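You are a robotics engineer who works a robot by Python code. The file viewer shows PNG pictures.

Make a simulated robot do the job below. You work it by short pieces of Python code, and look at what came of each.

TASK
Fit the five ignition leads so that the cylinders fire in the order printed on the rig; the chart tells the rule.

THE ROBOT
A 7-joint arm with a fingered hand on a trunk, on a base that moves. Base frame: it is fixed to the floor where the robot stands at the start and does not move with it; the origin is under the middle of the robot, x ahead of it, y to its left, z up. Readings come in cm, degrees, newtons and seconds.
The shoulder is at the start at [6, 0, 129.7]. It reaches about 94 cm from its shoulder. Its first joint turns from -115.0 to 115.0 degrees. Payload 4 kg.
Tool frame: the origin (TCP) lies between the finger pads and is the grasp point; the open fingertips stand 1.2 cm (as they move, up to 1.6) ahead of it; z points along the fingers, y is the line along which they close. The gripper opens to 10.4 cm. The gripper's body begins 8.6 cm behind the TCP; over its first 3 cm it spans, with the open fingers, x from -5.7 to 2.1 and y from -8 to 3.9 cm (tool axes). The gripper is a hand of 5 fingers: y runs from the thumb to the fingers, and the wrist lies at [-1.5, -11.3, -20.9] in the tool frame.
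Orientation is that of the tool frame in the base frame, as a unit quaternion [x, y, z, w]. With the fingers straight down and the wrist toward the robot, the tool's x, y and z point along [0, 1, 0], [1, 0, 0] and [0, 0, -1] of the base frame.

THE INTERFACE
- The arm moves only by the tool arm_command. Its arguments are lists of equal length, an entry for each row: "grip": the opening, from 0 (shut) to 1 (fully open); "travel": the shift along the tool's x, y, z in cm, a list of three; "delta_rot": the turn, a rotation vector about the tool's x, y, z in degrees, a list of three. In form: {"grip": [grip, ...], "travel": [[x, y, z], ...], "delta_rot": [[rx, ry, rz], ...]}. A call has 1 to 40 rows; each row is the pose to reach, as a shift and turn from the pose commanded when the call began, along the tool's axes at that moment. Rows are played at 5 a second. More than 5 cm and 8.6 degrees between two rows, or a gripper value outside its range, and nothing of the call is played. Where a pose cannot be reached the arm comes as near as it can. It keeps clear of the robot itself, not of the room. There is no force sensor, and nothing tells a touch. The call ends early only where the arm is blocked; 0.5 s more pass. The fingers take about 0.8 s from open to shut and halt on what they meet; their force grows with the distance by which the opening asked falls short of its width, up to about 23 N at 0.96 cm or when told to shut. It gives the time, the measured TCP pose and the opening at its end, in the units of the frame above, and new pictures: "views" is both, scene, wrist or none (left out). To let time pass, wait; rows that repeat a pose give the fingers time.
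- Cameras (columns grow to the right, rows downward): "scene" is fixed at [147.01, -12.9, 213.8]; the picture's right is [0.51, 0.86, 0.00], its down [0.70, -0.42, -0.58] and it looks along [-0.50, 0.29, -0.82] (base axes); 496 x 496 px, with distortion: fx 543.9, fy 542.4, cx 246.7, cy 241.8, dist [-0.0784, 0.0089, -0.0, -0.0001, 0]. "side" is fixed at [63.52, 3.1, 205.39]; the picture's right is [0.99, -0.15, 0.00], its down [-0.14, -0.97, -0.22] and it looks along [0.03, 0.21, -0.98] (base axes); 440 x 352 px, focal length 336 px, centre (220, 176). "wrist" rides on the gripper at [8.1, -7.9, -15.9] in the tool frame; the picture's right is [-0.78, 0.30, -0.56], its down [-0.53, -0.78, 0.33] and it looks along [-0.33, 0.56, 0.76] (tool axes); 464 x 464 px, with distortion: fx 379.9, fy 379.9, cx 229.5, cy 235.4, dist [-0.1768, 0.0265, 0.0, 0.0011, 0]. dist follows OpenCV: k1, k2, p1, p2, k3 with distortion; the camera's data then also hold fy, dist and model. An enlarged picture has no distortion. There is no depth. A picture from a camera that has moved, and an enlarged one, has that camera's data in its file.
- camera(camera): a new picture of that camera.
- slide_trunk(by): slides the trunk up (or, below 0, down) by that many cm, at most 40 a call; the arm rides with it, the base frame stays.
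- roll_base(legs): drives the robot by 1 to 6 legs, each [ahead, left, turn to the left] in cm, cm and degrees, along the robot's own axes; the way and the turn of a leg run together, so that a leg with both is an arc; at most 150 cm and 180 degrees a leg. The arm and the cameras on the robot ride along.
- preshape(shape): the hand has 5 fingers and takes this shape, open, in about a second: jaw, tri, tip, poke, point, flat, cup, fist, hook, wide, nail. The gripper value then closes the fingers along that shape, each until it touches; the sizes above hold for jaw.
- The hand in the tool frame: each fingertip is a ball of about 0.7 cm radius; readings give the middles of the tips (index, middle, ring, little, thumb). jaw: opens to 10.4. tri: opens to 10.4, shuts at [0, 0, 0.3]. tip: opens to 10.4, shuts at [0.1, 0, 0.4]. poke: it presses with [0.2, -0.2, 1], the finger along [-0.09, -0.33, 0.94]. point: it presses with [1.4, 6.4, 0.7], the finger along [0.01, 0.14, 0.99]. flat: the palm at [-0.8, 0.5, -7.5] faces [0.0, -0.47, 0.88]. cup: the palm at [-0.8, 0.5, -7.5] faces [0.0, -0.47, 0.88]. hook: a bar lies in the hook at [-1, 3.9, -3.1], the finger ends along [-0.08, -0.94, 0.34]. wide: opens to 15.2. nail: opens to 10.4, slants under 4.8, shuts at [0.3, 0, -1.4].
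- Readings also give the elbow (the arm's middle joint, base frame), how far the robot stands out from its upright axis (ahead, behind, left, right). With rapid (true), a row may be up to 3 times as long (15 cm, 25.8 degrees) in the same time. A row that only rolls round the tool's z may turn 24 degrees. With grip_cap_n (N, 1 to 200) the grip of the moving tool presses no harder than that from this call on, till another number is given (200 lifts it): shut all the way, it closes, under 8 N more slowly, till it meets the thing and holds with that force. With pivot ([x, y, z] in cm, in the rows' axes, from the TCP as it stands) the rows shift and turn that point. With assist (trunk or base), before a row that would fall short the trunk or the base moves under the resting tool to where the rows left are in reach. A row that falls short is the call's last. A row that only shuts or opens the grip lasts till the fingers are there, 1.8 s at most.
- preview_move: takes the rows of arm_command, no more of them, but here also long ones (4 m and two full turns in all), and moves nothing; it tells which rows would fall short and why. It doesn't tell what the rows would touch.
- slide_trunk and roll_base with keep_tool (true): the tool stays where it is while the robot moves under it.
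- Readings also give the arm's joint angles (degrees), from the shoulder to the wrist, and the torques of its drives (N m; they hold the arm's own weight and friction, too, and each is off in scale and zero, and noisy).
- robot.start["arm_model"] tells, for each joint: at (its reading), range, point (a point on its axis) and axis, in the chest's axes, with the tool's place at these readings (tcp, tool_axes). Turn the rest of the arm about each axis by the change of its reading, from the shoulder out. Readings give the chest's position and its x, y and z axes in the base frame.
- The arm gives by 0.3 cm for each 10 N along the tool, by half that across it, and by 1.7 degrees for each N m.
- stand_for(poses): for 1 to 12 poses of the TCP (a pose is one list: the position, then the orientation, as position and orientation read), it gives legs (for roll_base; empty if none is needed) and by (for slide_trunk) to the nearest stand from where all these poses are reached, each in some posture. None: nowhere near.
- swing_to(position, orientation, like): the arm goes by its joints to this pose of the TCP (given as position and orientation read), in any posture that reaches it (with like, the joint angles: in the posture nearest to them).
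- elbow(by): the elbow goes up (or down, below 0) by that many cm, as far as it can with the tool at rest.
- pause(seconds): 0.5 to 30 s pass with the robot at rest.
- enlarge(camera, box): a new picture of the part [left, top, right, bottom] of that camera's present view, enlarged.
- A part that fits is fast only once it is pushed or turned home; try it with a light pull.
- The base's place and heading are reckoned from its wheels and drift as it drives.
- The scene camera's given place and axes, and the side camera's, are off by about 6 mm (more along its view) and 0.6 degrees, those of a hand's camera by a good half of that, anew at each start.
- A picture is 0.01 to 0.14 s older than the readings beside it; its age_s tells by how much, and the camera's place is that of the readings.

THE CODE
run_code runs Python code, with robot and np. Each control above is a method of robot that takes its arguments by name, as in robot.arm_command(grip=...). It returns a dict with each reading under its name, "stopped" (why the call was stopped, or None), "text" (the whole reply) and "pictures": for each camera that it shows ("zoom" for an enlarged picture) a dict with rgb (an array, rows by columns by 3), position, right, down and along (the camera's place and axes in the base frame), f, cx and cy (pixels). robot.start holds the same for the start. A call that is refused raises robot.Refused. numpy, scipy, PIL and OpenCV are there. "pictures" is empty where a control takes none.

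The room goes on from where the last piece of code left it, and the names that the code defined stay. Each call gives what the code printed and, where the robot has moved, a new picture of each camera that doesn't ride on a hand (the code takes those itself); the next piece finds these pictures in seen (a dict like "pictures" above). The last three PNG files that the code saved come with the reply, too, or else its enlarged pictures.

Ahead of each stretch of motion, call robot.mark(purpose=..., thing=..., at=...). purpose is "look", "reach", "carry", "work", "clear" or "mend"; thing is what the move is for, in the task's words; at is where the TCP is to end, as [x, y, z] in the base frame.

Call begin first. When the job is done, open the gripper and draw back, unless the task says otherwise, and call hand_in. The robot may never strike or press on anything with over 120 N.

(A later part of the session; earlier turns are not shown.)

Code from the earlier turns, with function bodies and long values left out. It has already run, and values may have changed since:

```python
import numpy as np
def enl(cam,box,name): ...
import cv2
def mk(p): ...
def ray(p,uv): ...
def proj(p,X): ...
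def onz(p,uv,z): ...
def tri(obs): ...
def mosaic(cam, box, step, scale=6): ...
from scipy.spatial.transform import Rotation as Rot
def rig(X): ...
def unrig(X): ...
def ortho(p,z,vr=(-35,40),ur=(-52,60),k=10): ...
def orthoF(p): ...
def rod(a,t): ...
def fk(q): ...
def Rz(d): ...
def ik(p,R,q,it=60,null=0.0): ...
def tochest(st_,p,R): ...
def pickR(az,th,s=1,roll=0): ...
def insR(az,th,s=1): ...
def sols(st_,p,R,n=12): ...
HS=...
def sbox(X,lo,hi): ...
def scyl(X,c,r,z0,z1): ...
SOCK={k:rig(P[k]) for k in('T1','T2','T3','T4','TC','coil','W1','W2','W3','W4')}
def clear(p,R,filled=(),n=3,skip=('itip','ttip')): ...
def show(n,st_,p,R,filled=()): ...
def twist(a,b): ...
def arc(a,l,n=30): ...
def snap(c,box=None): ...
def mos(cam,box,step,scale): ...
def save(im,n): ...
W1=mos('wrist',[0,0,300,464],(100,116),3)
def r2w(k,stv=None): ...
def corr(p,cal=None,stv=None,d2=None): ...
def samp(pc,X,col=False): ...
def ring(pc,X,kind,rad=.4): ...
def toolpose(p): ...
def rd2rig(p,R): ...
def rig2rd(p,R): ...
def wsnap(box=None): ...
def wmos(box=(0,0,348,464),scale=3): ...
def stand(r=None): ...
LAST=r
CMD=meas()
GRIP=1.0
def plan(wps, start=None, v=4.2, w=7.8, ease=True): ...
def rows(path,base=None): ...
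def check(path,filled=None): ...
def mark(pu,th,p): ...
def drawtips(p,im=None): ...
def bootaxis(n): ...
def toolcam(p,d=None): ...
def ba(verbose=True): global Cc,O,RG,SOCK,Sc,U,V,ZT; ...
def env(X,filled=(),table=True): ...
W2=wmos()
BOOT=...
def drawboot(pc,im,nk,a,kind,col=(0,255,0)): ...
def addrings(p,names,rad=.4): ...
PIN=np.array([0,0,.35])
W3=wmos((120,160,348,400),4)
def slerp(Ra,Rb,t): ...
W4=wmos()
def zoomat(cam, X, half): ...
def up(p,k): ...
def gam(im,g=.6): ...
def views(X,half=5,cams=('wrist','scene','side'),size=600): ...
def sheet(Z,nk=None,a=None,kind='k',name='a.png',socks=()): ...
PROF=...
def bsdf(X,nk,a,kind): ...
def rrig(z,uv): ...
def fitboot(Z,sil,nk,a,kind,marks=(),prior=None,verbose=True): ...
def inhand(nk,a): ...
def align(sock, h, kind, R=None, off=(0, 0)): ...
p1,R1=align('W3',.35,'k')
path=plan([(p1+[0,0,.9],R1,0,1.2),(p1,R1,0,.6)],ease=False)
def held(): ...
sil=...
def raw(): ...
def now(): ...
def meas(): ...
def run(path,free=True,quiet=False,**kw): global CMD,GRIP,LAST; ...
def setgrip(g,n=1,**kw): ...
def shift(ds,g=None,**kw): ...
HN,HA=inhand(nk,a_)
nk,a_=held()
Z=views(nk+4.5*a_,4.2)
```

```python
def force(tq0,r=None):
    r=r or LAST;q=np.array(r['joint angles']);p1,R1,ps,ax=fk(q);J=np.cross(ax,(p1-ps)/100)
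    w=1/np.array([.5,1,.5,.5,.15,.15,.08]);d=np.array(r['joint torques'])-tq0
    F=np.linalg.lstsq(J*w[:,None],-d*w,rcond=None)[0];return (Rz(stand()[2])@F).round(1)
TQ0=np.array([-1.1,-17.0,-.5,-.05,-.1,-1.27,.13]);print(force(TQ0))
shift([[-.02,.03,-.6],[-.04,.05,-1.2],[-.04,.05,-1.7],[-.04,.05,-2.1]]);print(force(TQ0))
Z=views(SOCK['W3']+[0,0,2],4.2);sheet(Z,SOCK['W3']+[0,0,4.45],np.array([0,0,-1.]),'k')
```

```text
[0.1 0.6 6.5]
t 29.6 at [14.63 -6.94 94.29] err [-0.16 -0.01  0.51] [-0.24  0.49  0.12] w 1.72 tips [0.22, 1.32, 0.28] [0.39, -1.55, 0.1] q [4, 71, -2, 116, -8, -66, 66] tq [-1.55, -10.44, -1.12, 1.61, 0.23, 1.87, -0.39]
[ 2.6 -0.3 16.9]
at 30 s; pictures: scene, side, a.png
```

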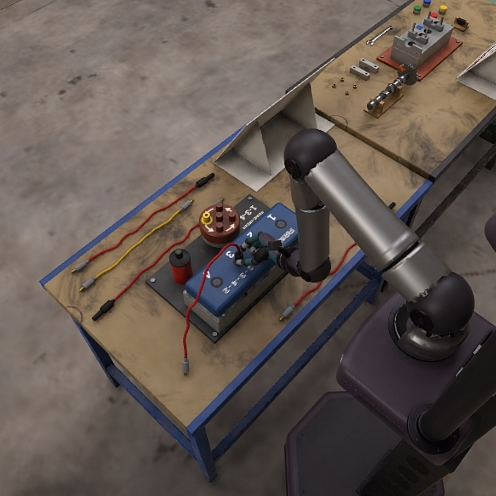

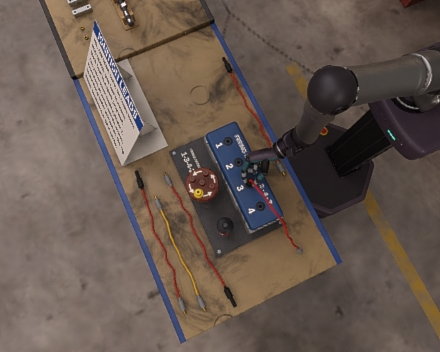

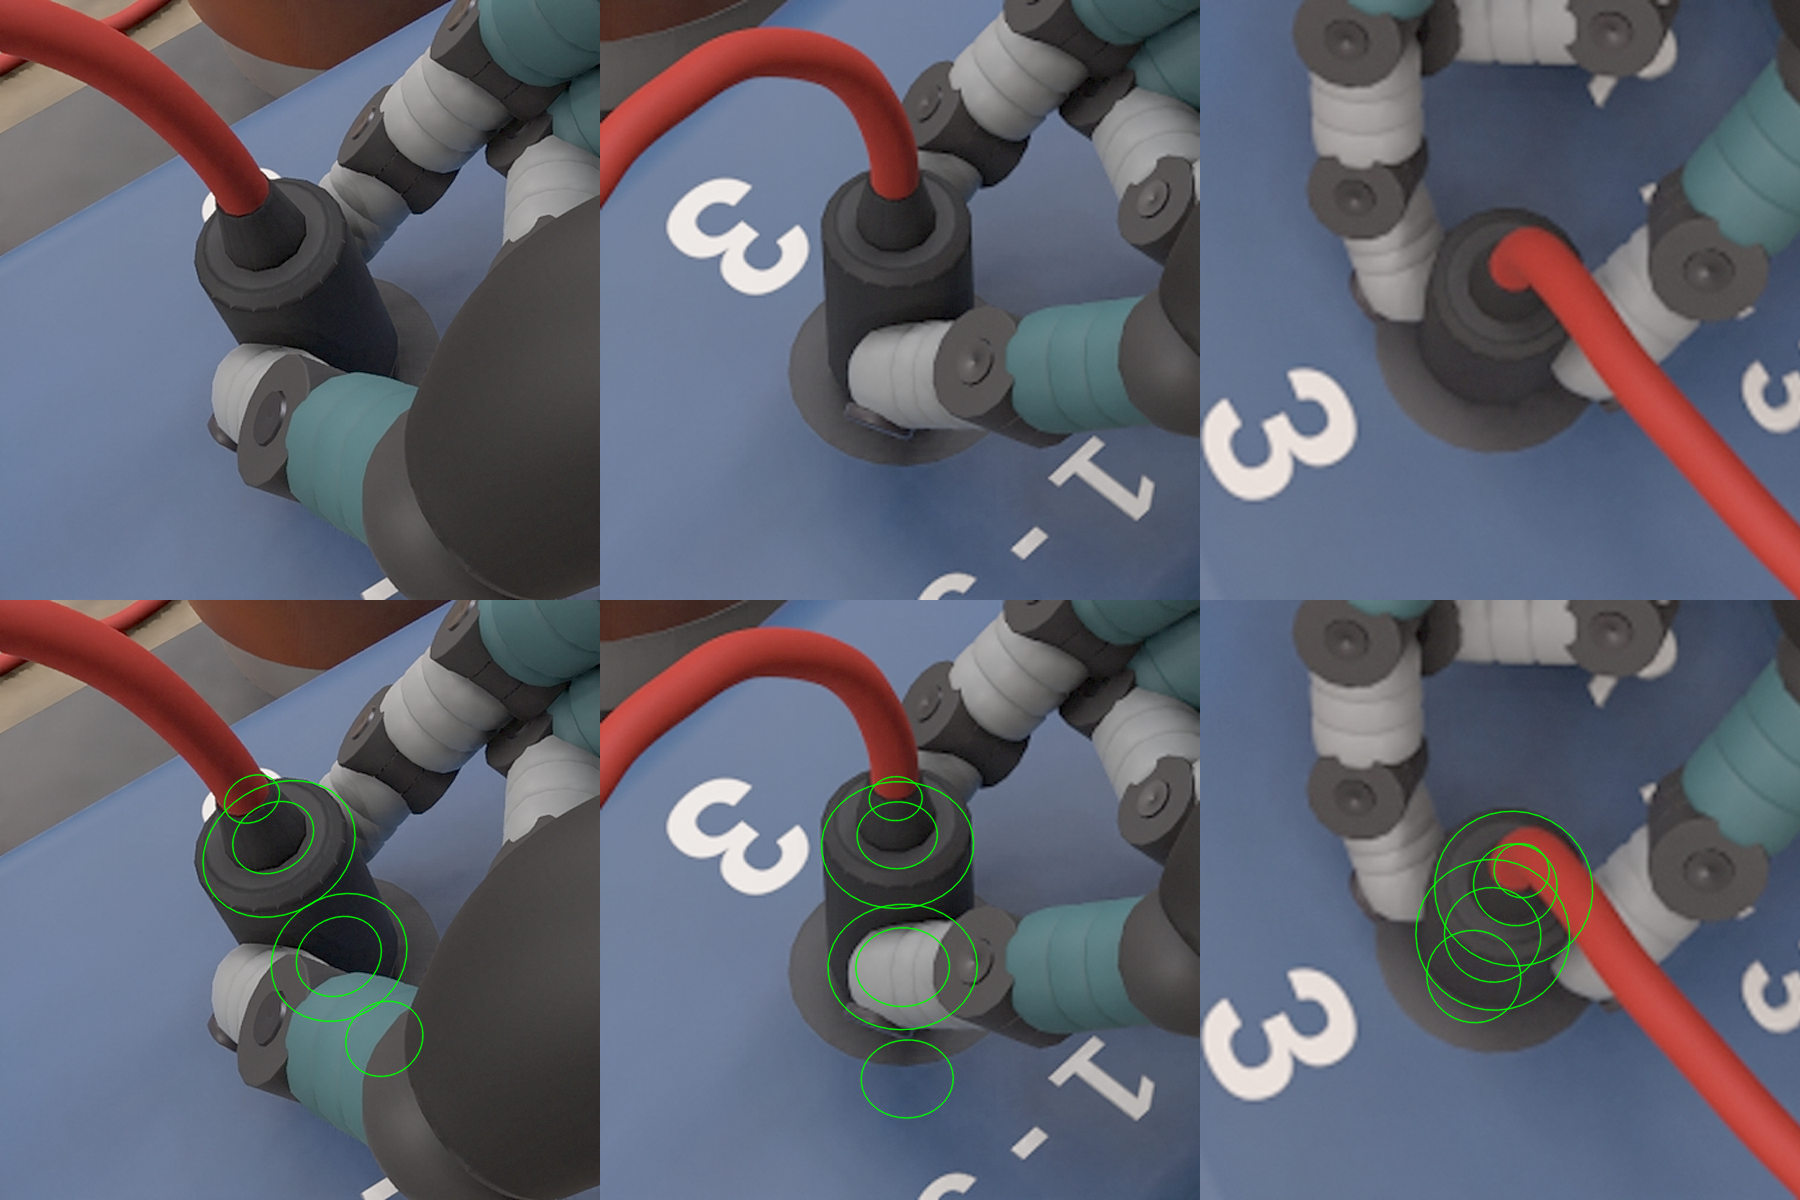

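```python
def track(za,zb,X,half=.9):
    # shift of the patch round rig point X between two like zooms, as a height change
    pc=corr(za);uv=proj(pc,unrig(X))[0];dv=proj(pc,unrig(np.array(X)+[0,0,1]))[0]-uv;h=int(half*pc['f']/np.linalg.norm(unrig(X)-pc['position']))
    x,y=uv.round().astype(int);T=za['rgb'][y-h:y+h,x-h:x+h];m=cv2.matchTemplate(zb['rgb'],T,cv2.TM_CCOEFF_NORMED);_,mx,_,l=cv2.minMaxLoc(m)
    d=np.array(l)-[x-h,y-h];return round(float(d@dv/(dv@dv)),2),d,round(mx,2)
Z0=Z
shift([[0,0,-.25],[0,0,-.5]]);print(force(TQ0),LAST['fingertips'])
Z=views(SOCK['W3']+[0,0,2],4.2);sheet(Z,SOCK['W3']+[0,0,4.45],np.array([0,0,-1.]),'k')
print(track(Z0['scene'],Z['scene'],SOCK['W3']+[0,0,3.9]))
```

```text
t 30.3 at [14.62 -6.92 93.89] err [-0.17  0.    0.61] [-0.37  0.49  0.13] w 1.72 tips [0.22, 1.32, 0.28] [0.39, -1.55, 0.1] q [4, 72, -2, 115, -8, -67, 65] tq [-0.55, -9.52, -1.11, 2.13, 0.11, 2.12, -0.41]
[ 1.1 -0.6 17.2] [[0.22, 1.32, 0.28], [-0.95, -0.27, -5.95], [-2.45, -0.35, -6.61], [-3.67, -0.6, -7.06], [0.39, -1.55, 0.1]]
(-0.39, array([ 1, 15]), 0.99)
at 30 s; pictures: scene, side, a.png
```

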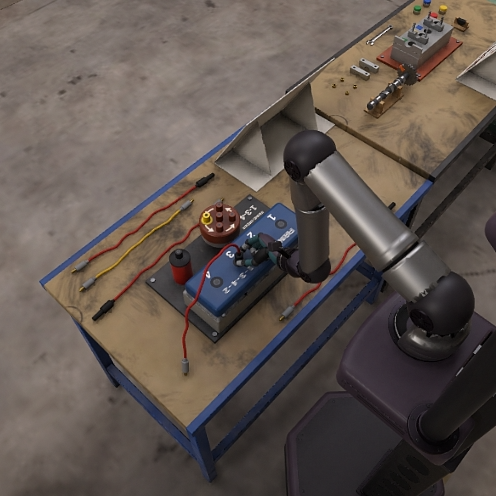

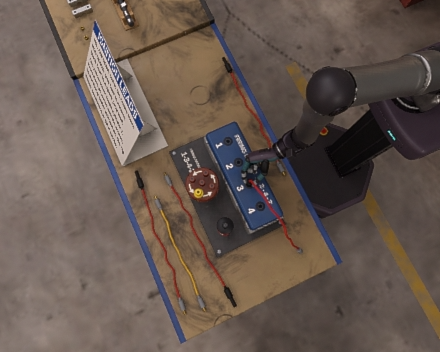

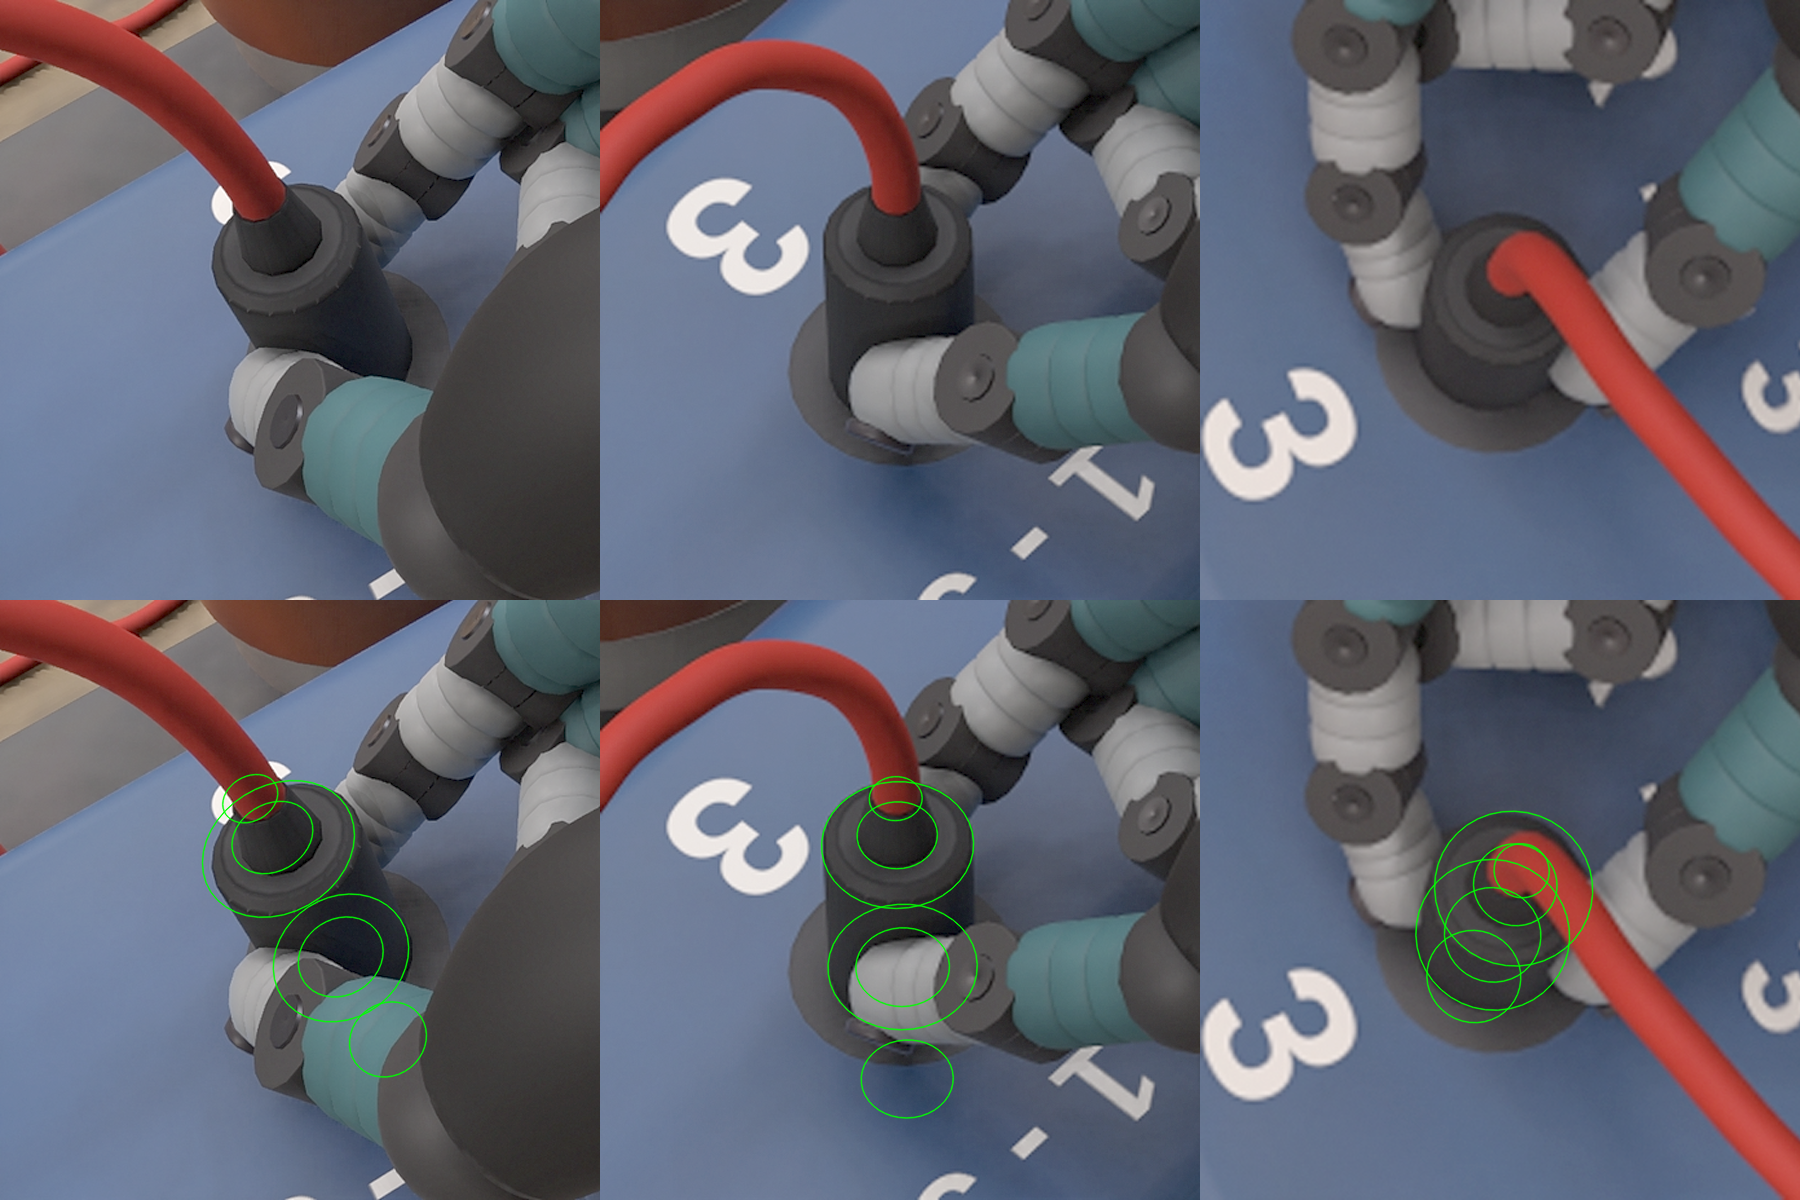

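```python
Z0=Z
shift([[0,0,-.35]]);print(force(TQ0),LAST['fingertips'])
Z=views(SOCK['W3']+[0,0,2],4.2);sheet(Z,SOCK['W3']+[0,0,4.45],np.array([0,0,-1.]),'k')
print(track(Z0['scene'],Z['scene'],SOCK['W3']+[0,0,3.6]))
```

```text
t 30.9 at [14.66 -6.78 93.81] err [-0.13  0.15  0.88] [-0.38  0.84  0.19] w 1.75 tips [0.22, 1.32, 0.28] [0.53, -1.65, 0.2] q [4, 72, -2, 115, -8, -67, 65] tq [-0.31, -6.49, -1.81, 2.93, 0.13, 3.38, -0.54]
[ 1.1 -1.  23.2] [[0.22, 1.32, 0.28], [-0.95, -0.27, -5.95], [-2.45, -0.35, -6.61], [-3.67, -0.6, -7.06], [0.53, -1.65, 0.2]]
(-0.03, array([0, 1]), 0.99)
at 31 s; pictures: scene, side, a.png
```

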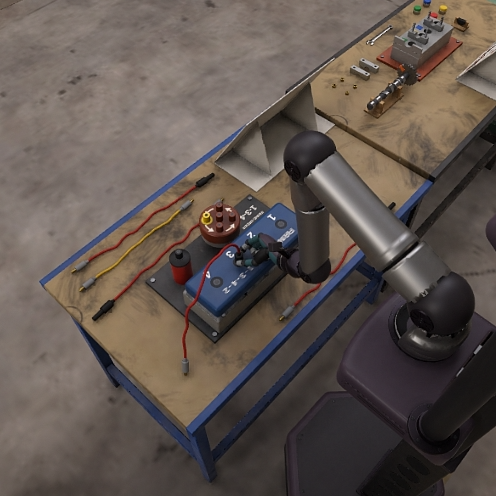

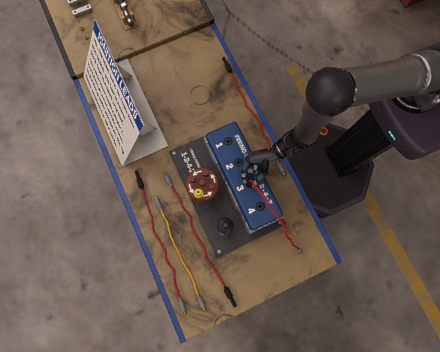

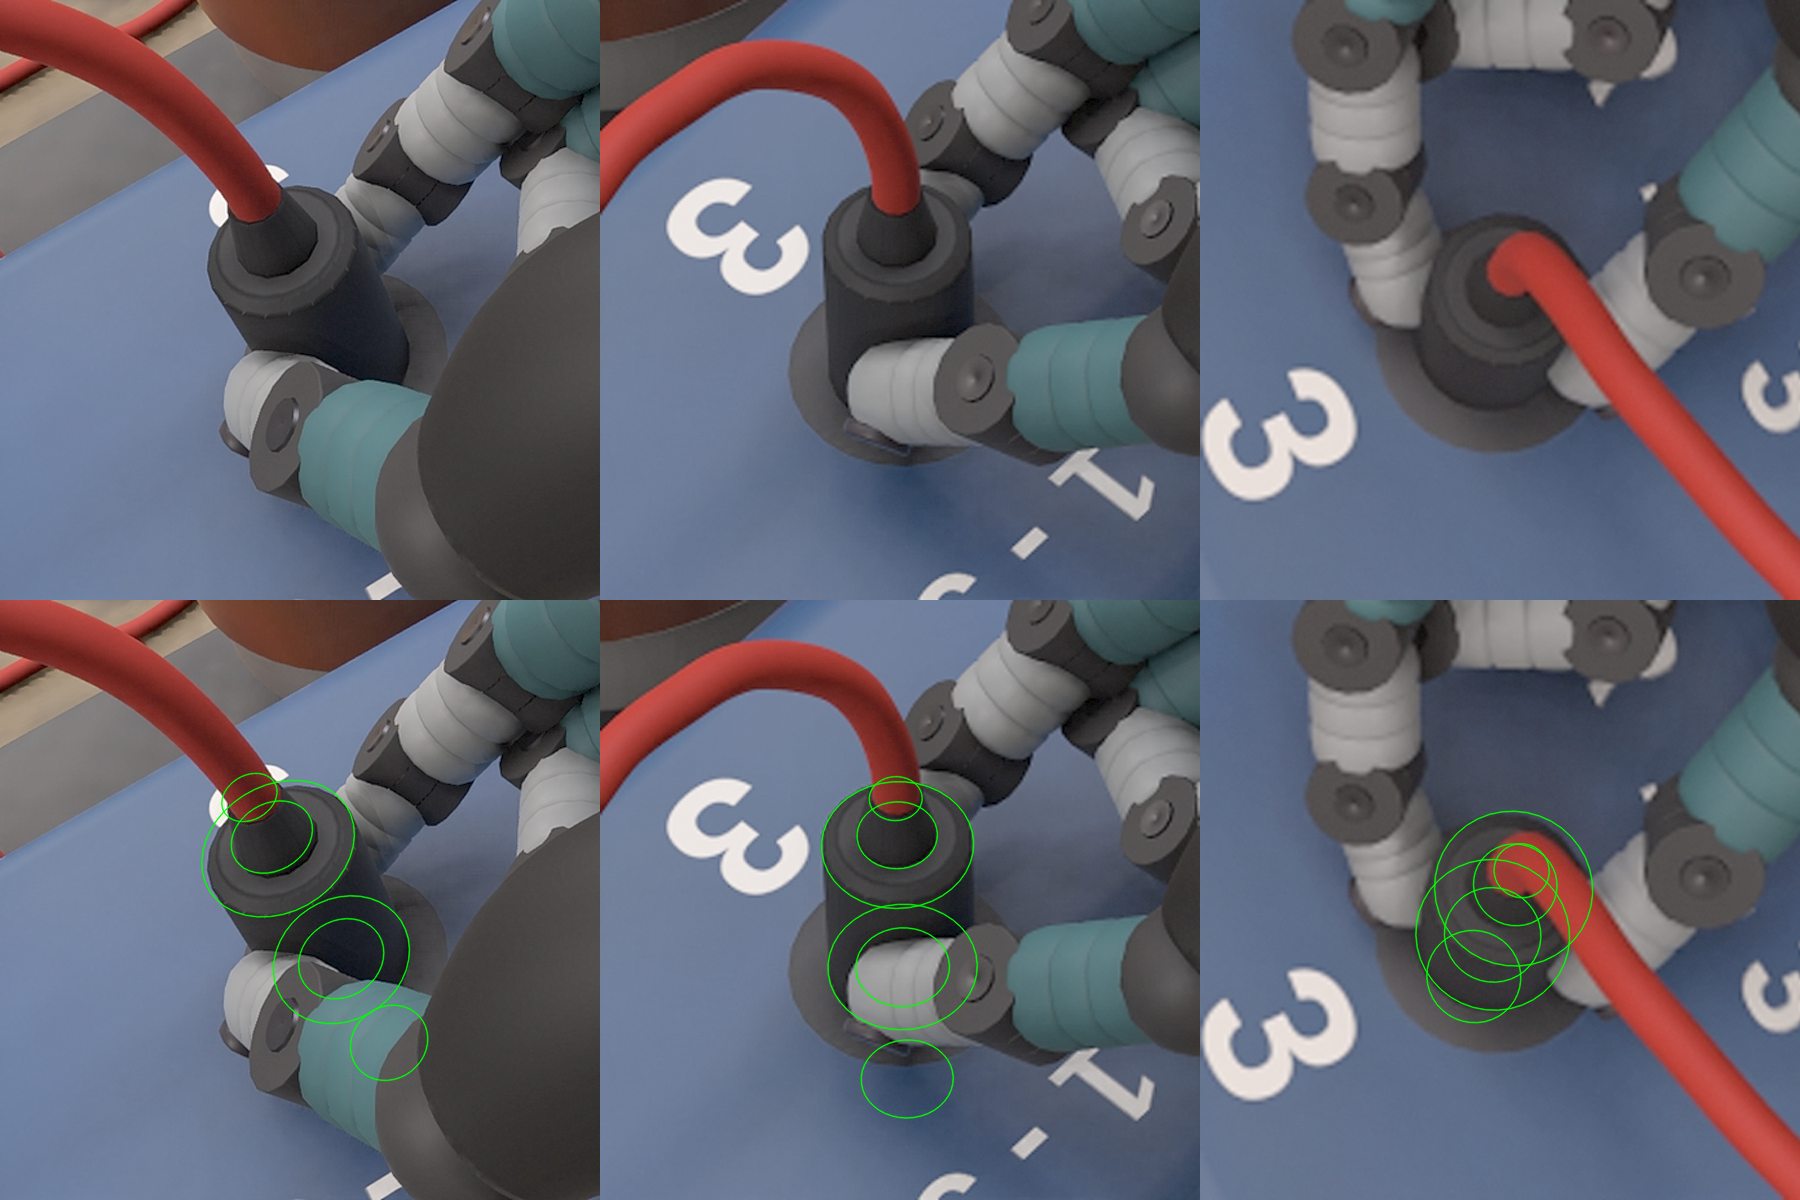

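```python
Z0=Z
mark('work','light pull on the black boot in well 3',now()[0]+[0,0,1.3])
shift([[0,0,.7],[0,0,1.3]]);print(force(TQ0),LAST['fingertips'])
Z=views(SOCK['W3']+[0,0,2],4.2);sheet(Z)
print(track(Z0['scene'],Z['scene'],SOCK['W3']+[0,0,3.6]))
```

```text
t 31.7 at [14.61 -7.   94.16] err [-0.18 -0.08 -0.07] [-0.18 -0.1   0.08] w 1.67 tips [0.11, 1.22, 0.32] [0.21, -1.57, 0.21] q [4, 70, -2, 116, -7, -66, 65] tq [-2.04, -18.55, 0.0, 1.02, -0.03, -1.33, 0.0]
[-2.   0.3 -1.4] [[0.11, 1.22, 0.32], [-0.79, -0.31, -5.88], [-2.45, -0.35, -6.61], [-3.67, -0.6, -7.06], [0.21, -1.57, 0.21]]
(-0.05, array([3, 2]), 0.97)
at 32 s; pictures: scene, side, a.png
```

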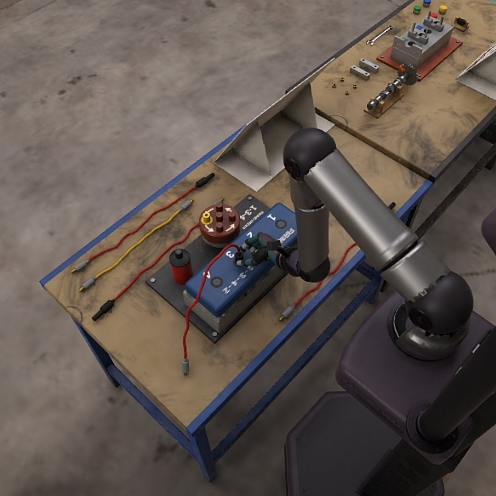

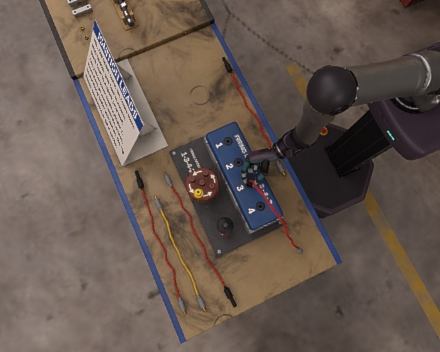

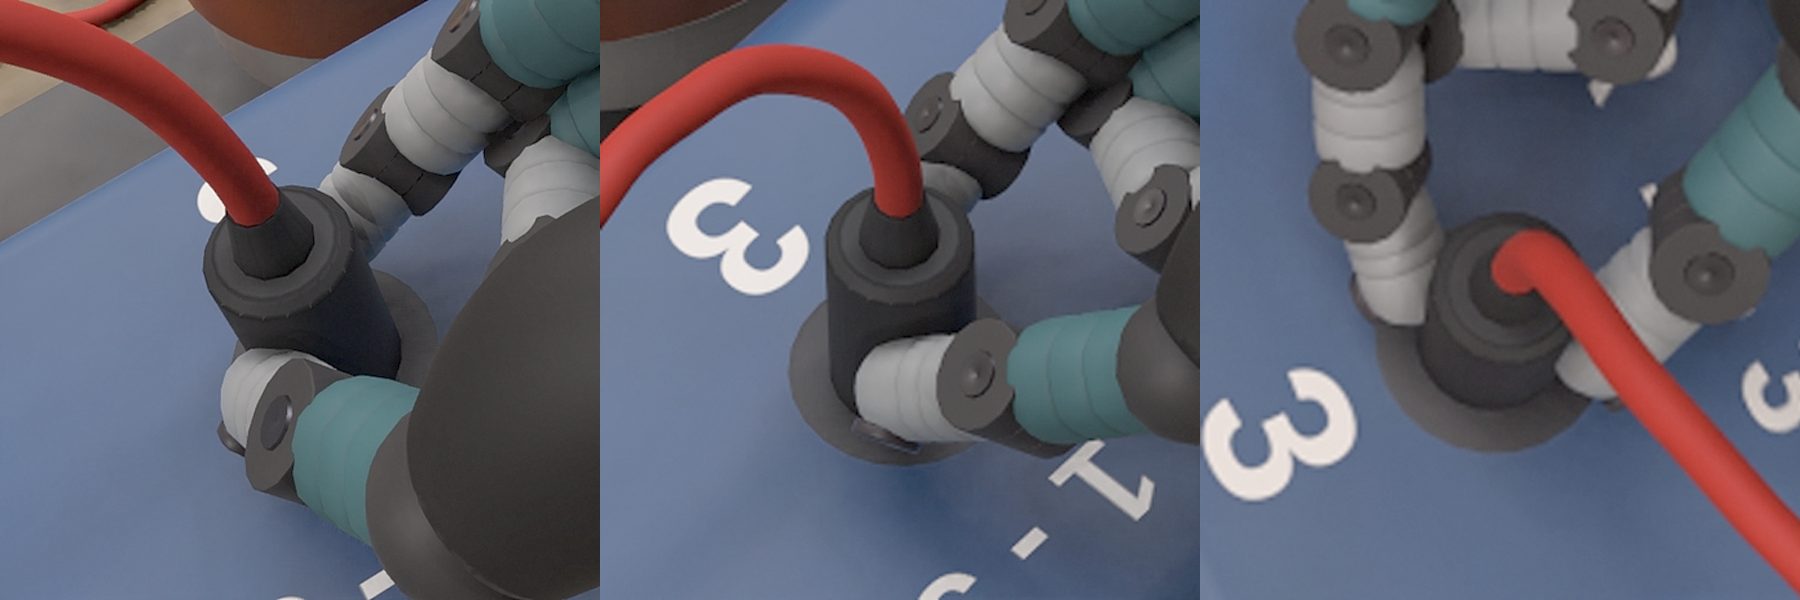

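```python
Z0=Z
shift([[0,0,.45]]);print(force(TQ0),LAST['fingertips'])
Z=views(SOCK['W3']+[0,0,2],4.2);sheet(Z)
print(track(Z0['scene'],Z['scene'],SOCK['W3']+[0,0,3.6]))
Zg=views([21,-35,83],7,('scene','side'));sheet(Zg,name='b.png')
```

```text
t 32.9 at [14.57 -7.01 94.35] err [-0.22 -0.09 -0.33] [-0.23 -0.16  0.05] w 1.64 tips [0.1, 1.42, 0.33] [0.13, -1.62, 0.16] q [4, 70, -2, 117, -7, -66, 65] tq [-1.32, -23.69, -0.88, -0.82, 0.11, -3.61, 0.37]
[ -2.5  -1.1 -13. ] [[0.1, 1.42, 0.33], [-0.79, -0.31, -5.88], [-2.45, -0.35, -6.61], [-3.67, -0.6, -7.06], [0.13, -1.62, 0.16]]
(-0.03, array([4, 1]), 0.99)
at 33 s; pictures: scene, side, a.png, b.png
```

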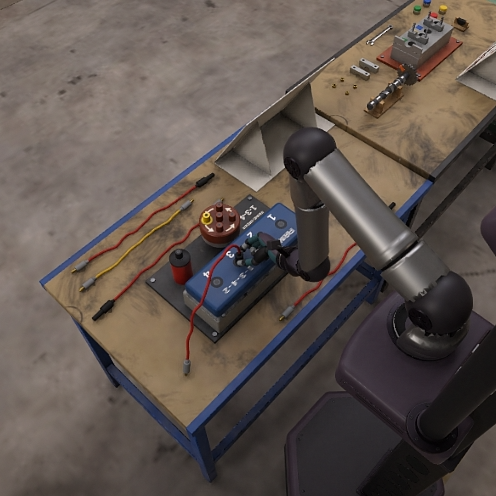

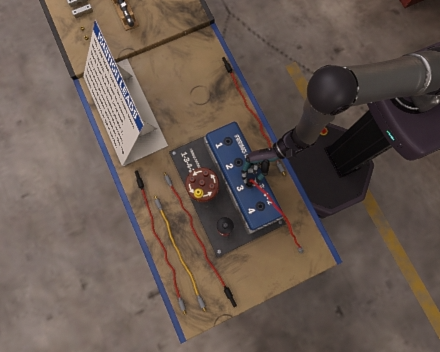

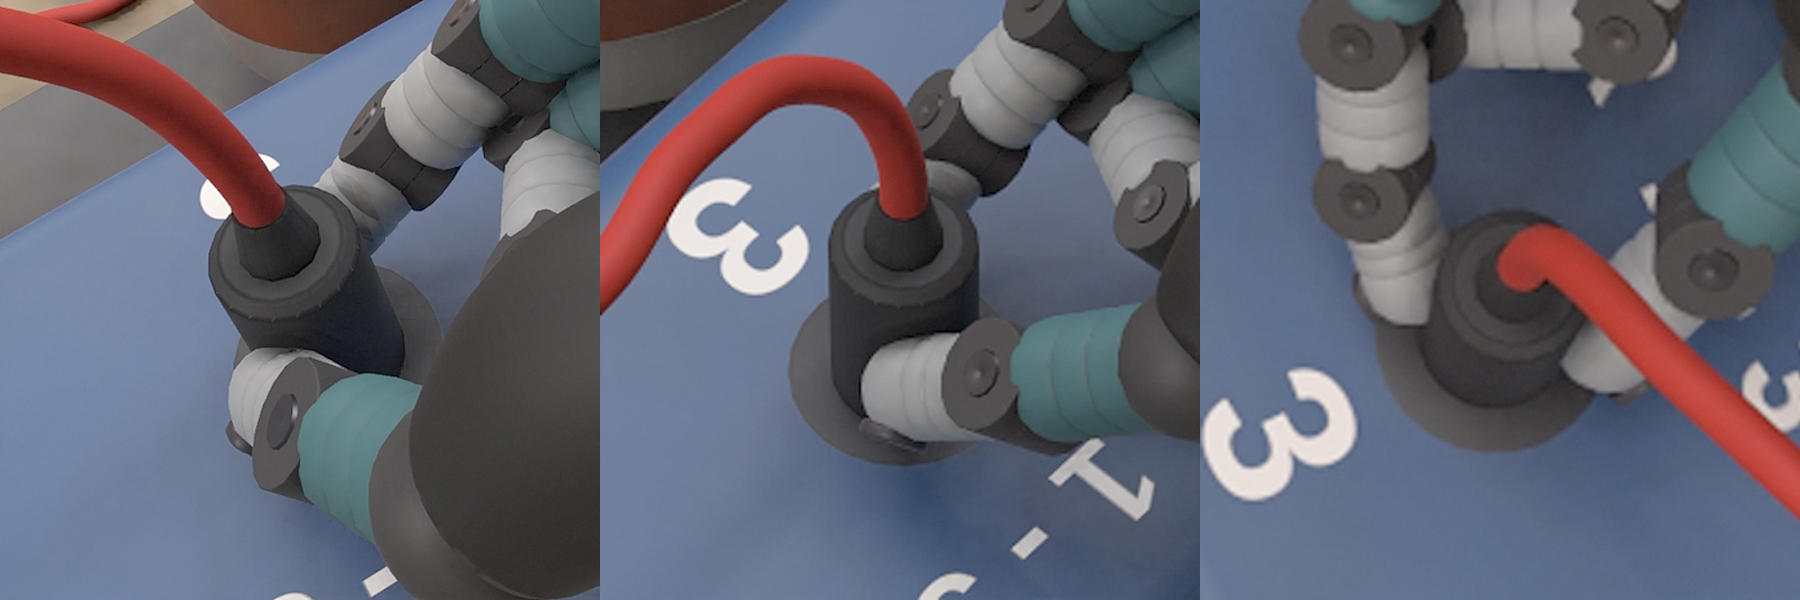

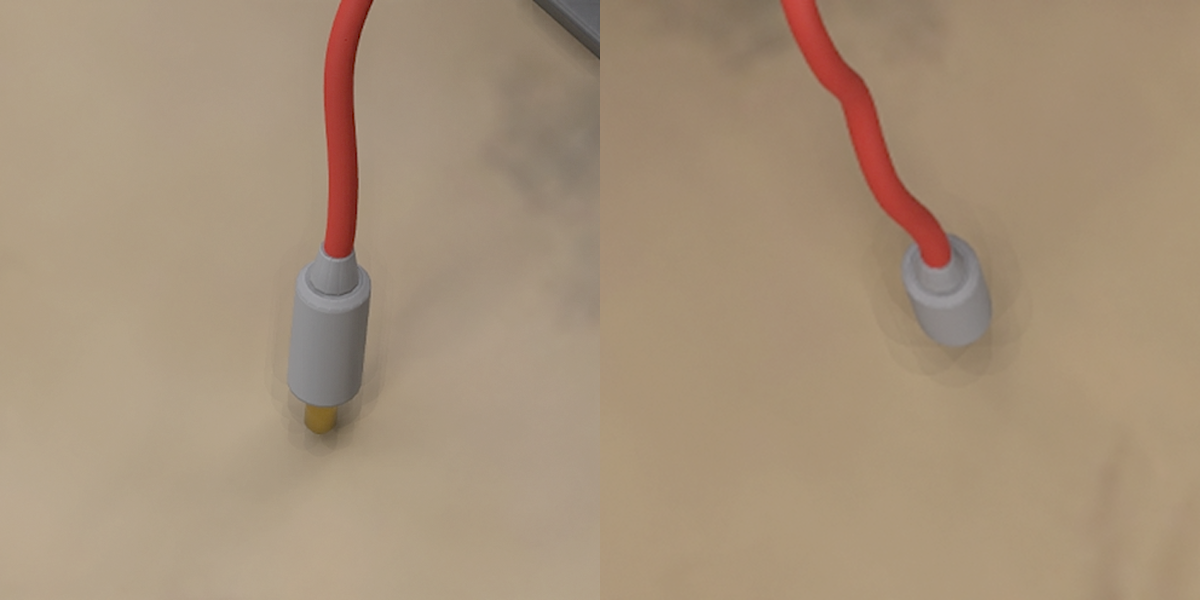

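```python
FILLED=['W3']
HS.update({'mD':(-.9,.2,-3.2,.9),'mP':(-1.1,2.8,-3.6,1),'rD':(-2.7,0,-3.8,.9),'rP':(-3,2.5,-4.0,1),'lD':(-4.2,-.1,-4.4,.9),'lP':(-4.7,1.9,-4.8,1),'iPIP':(.8,3.5,-3.7,1),'iDIP':(.4,2.9,-1.6,.9)})
def tri2(Z,uvs):
    X,e=tri([(corr(Z[c]),uv) for c,uv in uvs.items()]);return rig(X),e
nk,e=tri2(Zg,{'scene':(339,249),'side':(335,255)});tp=rig(onz(corr(Zg['scene']),(320,420),ZT+.35));a_=(tp-nk)/np.linalg.norm(tp-nk);print(nk,e,tp,np.linalg.norm(tp-nk),a_)
def onboot(a,az,th,s):
    c=np.cross([0,0,-1],a);Rt=Rot.from_rotvec(c/np.linalg.norm(c)*np.arccos(-a[2])).as_matrix();return Rt@insR(az,th,s)
F=stand()
for s_,th in((1,35),(-1,45)):
    for h in(140,170,200,230):
        R=onboot(a_,h,th,s_);show(f'Cg s{s_} h{h}',F,nk+2.5*a_-R@PIN,R,FILLED)
    for h in(70,90,110,130,200):
        R=insR(h,th,s_);show(f'T3 s{s_} h{h}',F,SOCK['T3']+[0,0,1.6]-R@PIN,R,FILLED)
```

```text
[ 21.68375527 -34.10327957  85.49098273] [0.03, 0.03] [ 22.62192707 -36.29588216  80.44400485] 5.582083676471989 [ 0.16806839 -0.39279286 -0.9041387 ]
Cg s1 h140 [(3.3, 'table', 'tIP'), (8.7, 'plate', 'tIP'), (10.3, 'head', 'lD')] [(51, [-33, 84, 13, 99, 23, -64, -52]), (49, [-63, 84, -16, 99, 32, -50, -21])]
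Cg s1 h170 [(2.5, 'table', 'tIP'), (6.8, 'plate', 'tIP'), (9.1, 'head', 'tP')] [(51, [5, 100, 31, 99, -34, -63, -80]), (48, [14, 106, 37, 99, -38, -57, -89])]
Cg s1 h200 [(1.5, 'table', 'cam'), (4.4, 'head', 'f1'), (4.5, 'plate', 'tP')] [(53, [9, 101, 22, 88, 103, 60, 119]), (52, [7, 100, 20, 88, 105, 62, 119])]
Cg s1 h230 [(-3.5, 'head', 'wr'), (-3.2, 'table', 'cam'), (-2.9, 'cover', 'wr')] [(33, [-3, 103, 7, 66, -97, -81, -47]), (28, [-8, 103, -1, 66, 92, 87, 133])]
T3 s1 h70 [(1.7, 'T1', 'iDIP'), (2.5, 'T3', 'iDIP'), (2.5, 'TC', 'iDIP')] [(54, [-30, 85, -28, 57, -45, 53, 58]), (54, [-31, 86, -30, 57, -43, 53, 58])]
T3 s1 h90 [(2.1, 'T1', 'iDIP'), (2.5, 'T3', 'iDIP'), (3.3, 'TC', 'iDIP')] [(71, [-40, 83, -39, 76, -62, 27, 74]), (71, [-25, 76, -15, 76, -89, 43, 81])]
T3 s1 h110 [(2.5, 'T3', 'iDIP'), (2.6, 'W3', 'tB'), (3.0, 'T1', 'iDIP')] [(62, [-34, 76, -30, 89, 51, -30, -60]), (62, [-23, 72, -16, 89, 50, -39, -72])]
T3 s1 h130 [(0.9, 'W3', 'tB'), (2.5, 'T3', 'iDIP'), (3.2, 'cover', 'tIP')] [(55, [11, 71, 17, 97, 10, -51, -88]), (55, [-1, 69, 2, 97, 11, -49, -73])]
T3 s1 h200 [(1.8, 'T4', 'tIP'), (2.5, 'T3', 'iDIP'), (2.8, 'TC', 'tIP')] [(38, [10, 78, -19, 70, -85, -76, -31]), (37, [8, 79, -21, 70, -83, -78, -31])]
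Cg s-1 h140 [(3.6, 'table', 'iDIP'), (8.1, 'plate', 'iDIP'), (10.0, 'head', 'iPIP')] [(36, [-29, 92, 37, 56, 119, -79, 35]), (34, [-34, 90, 27, 56, 130, -74, 32])]
Cg s-1 h170 [(2.9, 'table', 'iDIP'), (6.7, 'plate', 'iPIP'), (8.0, 'head', 'iPIP')] [(49, [-43, 80, 10, 81, 114, -46, 40]), (48, [-44, 79, 9, 81, 116, -45, 39])]
Cg s-1 h200 [(1.8, 'table', 'lP'), (5.1, 'plate', 'iPIP'), (6.1, 'head', 'iM')] [(54, [-21, 87, 29, 96, 49, -60, 58]), (52, [-18, 89, 33, 96, 48, -63, 55])]
Cg s-1 h230 [(0.3, 'table', 'lP'), (3.2, 'plate', 'rM'), (3.9, 'head', 'mM')] [(51, [-16, 90, 18, 101, 7, -62, 68]), (51, [-24, 88, 12, 101, 9, -61, 77])]
T3 s-1 h70 [(2.5, 'T1', 'tIP'), (3.0, 'T3', 'iDIP'), (3.0, 'TC', 'tIP')] []
T3 s-1 h90 [(2.8, 'T1', 'tIP'), (3.0, 'T3', 'iDIP'), (3.7, 'TC', 'tIP')] []
T3 s-1 h110 [(2.4, 'cover', 'lP'), (3.0, 'T3', 'iDIP'), (3.3, 'T1', 'tIP')] []
T3 s-1 h130 [(1.9, 'cover', 'lP'), (2.9, 'W3', 'lM'), (3.0, 'T3', 'iDIP')] [(22, [-5, 89, 29, 46, 101, -92, 19]), (10, [-8, 87, 21, 46, -71, 89, -162])]
T3 s-1 h200 [(1.9, 'W3', 'f1'), (1.9, 'cover', 'lP'), (2.5, 'T4', 'iDIP')] [(55, [24, 75, 32, 97, 31, -57, 19]), (55, [23, 75, 31, 97, 31, -57, 21])]
at 33 s; pictures: none, as the robot has not moved
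```

```python
p,R=now();p0=p+[0,0,-.45]
Rg=onboot(a_,175,35,1);pg=nk+2.4*a_-Rg@PIN;pre=pg-5*Rg[:,2]
mark('clear','black boot in well 3',p0-5*R[:,2])
run([(p0,R,0),(p0,R,.36)],free=False)
path=plan([(p0-3.5*R[:,2],R,.36,2),([25,-4,102],slerp(R,Rg,.2),.36),([32,-20,98],slerp(R,Rg,.65),.36),(pre+[1.5,.8,2],slerp(R,Rg,.97),.36),(pre,Rg,.36,2)]);check(path)
mark('reach','grey boot of the lead in well 3',pg)
run(path)
Z=views(nk+3*a_,4.5);sheet(Z,nk,a_,'g')
```

```text
t 34.8 at [14.7  -6.82 94.24] err [-0.1   0.11  0.01] [-0.18 -0.08  0.06] w 3.98 tips [0.01, 2.56, 0.4] [-0.03, -2.7, 0.32] q [4, 70, -2, 116, -8, -66, 65] tq [-1.33, -17.62, -0.58, 0.66, -0.06, -1.16, 0.04]
22 rows; clearance [(0.8, 'cover', 'lP', 0), (2.0, 'cover', 'lP', 1)]
preview: would fall short: row 9, 10, 11, 12, 13, 14, 15 (row 9: the arm would meet the robot's body; short by 0.6 cm and 2.0 degrees; another posture of the arm reaches the last pose; with assist the robot looks for a place from which the rows are in reach)
fingertips at the last pose, as now bent (base frame): [[96.2, 0.7, 87.8], [98.3, 5.6, 90.7], [97.4, 6.4, 92.2], [96.9, 6.9, 93.3], [95.4, 5.6, 85.9]]
t 37.2 at [ 28.64  -7.3  101.3 ] err [ 2.78 26.74 14.33] [-57.33 -32.54 -50.31] w 3.98 tips [0.01, 2.56, 0.4] [-0.03, -2.7, 0.32] q [-1, 76, -19, 138, -24, -110, 30] tq [-2.0, -14.03, -1.92, 3.23, -0.06, -1.41, 0.03]
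{'out of reach, approached as far as the arm can': "row 9 (row 9: the arm would meet the robot's body; short by 0.6 cm and 2.0 degrees)"}
Traceback (most recent call last):
  File "code24", line 16, in views
    z=zoomat(c,X,half);z=up(z,size/z['rgb'].shape[0]);x0=(z['rgb'].shape[1]-size)//2;z['rgb']=np.ascontiguousarray(z['rgb'][:size,x0:x0+size]);z['cx']-=x0;Z[c]=z
  File "code24", line 8, in zoomat
    return wsnap(box) if cam=='wrist' else snap(cam,box)
           ~~~~~^^^^^
  File "code17", line 12, in wsnap
    p=snap('wrist',box);p['st']=CUR;p['r']=LAST;return p
  File "code13", line 4, in snap
    p=robot.enlarge(camera=c,box=[int(round(b)) for b in box])['pictures']['zoom'] if box is not None else robot.camera(camera=c)['pictures'][c]
      ~~~~~~~~~~~~~^^^^^^^^^^^^^^^^^^^^^^^^^^^^^^^^^^^^^^^^^^^
Refused: -35 is not a number from 0 to 464
at 37 s; pictures: scene, side
```

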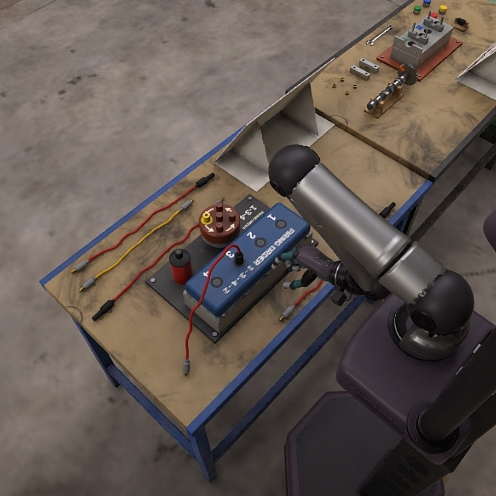

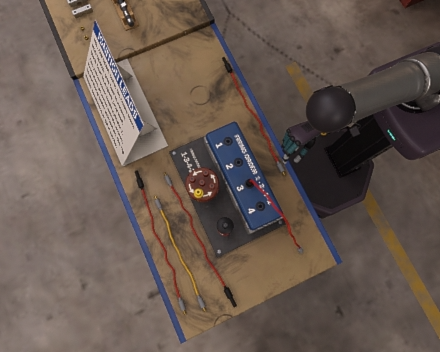

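```python
def check(path,filled=None,must=True,quiet=False):
    f=FILLED if filled is None else filled
    cl=sorted([clear(p,R,f,1)[0]+(i,) for i,(p,R,g) in enumerate(path)])
    pv=robot.preview_move(**rows(path[:40]));ok=pv['text'].startswith('every row') or 'every row is in reach' in pv['text']
    if not quiet or ok:print(len(path),'rows; clearance',cl[:2],'|',pv['text'].split('\n')[0][:260])
    if must and not ok:raise RuntimeError('preview')
    return ok
def joints(path):
    q=np.array(LAST['joint angles']);s=stand();out=[]
    for p,R,g in path:
        q,e=ik(*tochest(s,p,R),q);out.append(np.r_[q,e])
    return np.array(out)
p,R=now();print(p,p+R@[-1.5,-11.3,-20.9])
for w1,f1 in(([28,-17,97],.35),([28,-17,94],.35),([27.5,-18,96],.6),([27.5,-15,92],.2),([29,-14,93],.5)):
    path=plan([(w1,slerp(R,Rg,f1),.36),(pre+[1.5,1.5,1.5],slerp(R,Rg,.95),.36),(pre,Rg,.36,2)]);print(w1,f1);check(path,must=False)
def cable(Z,uvs):return [tri2(Z,u) for u in uvs]
Z=views([19,-21,95],18,('scene','side'),700);sheet(Z)
```

```text
[ 28.63532287  -7.29952445 101.30481094] [ 49.01461894   0.86694763 110.51040845]
[28, -17, 97] 0.35
14 rows; clearance [(5.8, 'table', 'tIP', 13), (6.1, 'table', 'tIP', 12)] | every row is in reach
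[28, -17, 94] 0.35
14 rows; clearance [(5.8, 'table', 'tIP', 13), (6.1, 'table', 'tIP', 12)] | every row is in reach
[27.5, -18, 96] 0.6
14 rows; clearance [(5.8, 'table', 'tIP', 13), (6.1, 'table', 'tIP', 12)] | every row is in reach
[27.5, -15, 92] 0.2
15 rows; clearance [(5.2, 'cover', 'iDIP', 3), (5.2, 'cover', 'iDIP', 4)] | every row is in reach
[29, -14, 93] 0.5
14 rows; clearance [(5.8, 'table', 'tIP', 13), (6.1, 'table', 'tIP', 12)] | every row is in reach
at 37 s; pictures: scene, side, a.png
```

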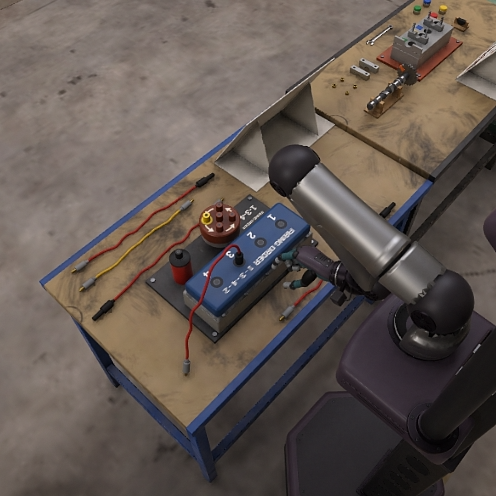

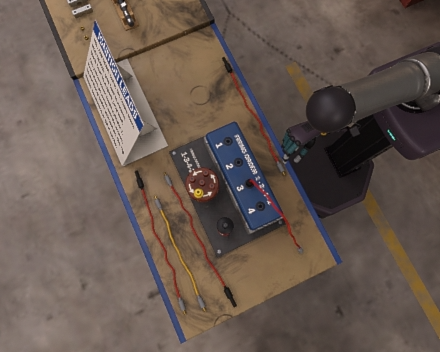

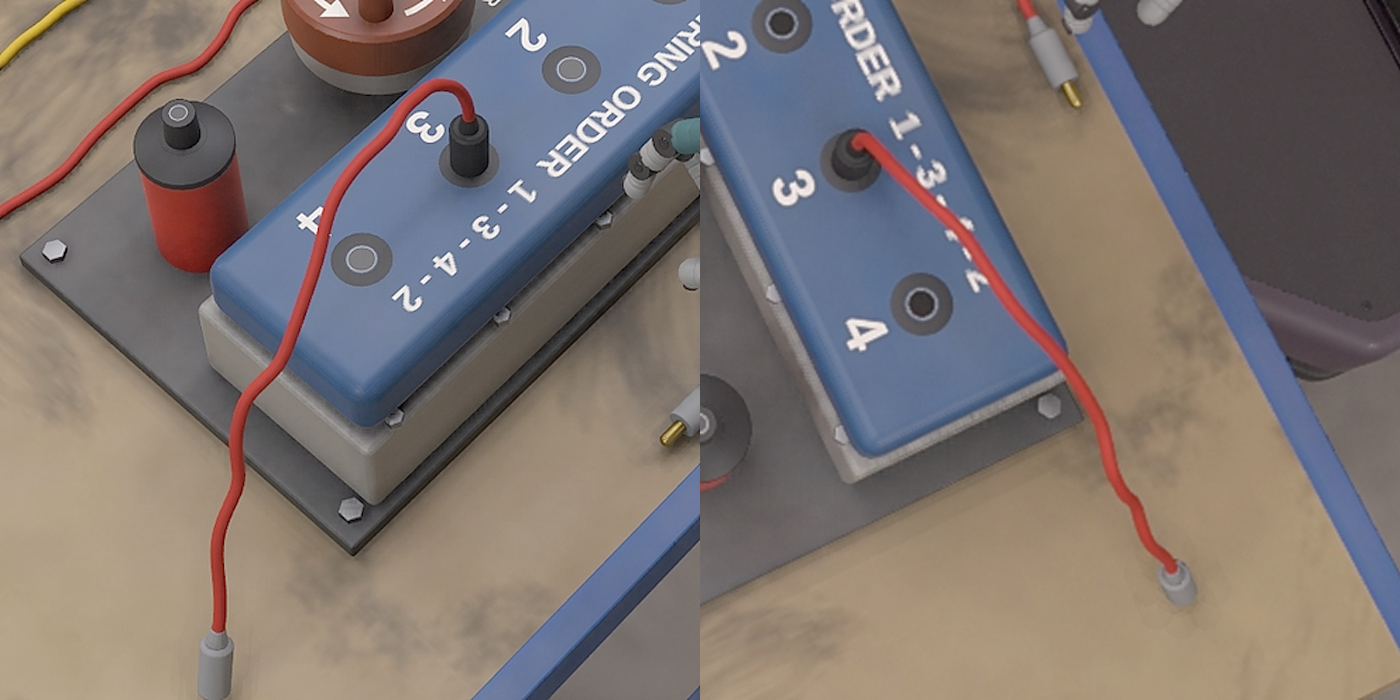

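```python
path=plan([([28,-17,96],slerp(R,Rg,.4),.36),(pre+[1.5,1.5,1.5],slerp(R,Rg,.95),.36),(pre,Rg,.36,2)]);check(path)
run(path)
Z=views(nk+3*a_,4.5);sheet(Z,nk,a_,'g')
```

```text
14 rows; clearance [(5.8, 'table', 'tIP', 13), (6.1, 'table', 'tIP', 12)] | every row is in reach
t 40.6 at [ 25.88 -34.28  87.1 ] err [ 0.02 -0.24  0.12] [ 0.12  0.41 -0.13] w 3.98 tips [0.01, 2.56, 0.4] [-0.03, -2.7, 0.32] q [-36, 87, -4, 109, -14, -87, -41] tq [-1.53, -17.78, -0.24, 1.3, -0.1, -1.18, 0.14]
at 41 s; pictures: scene, side, a.png
```

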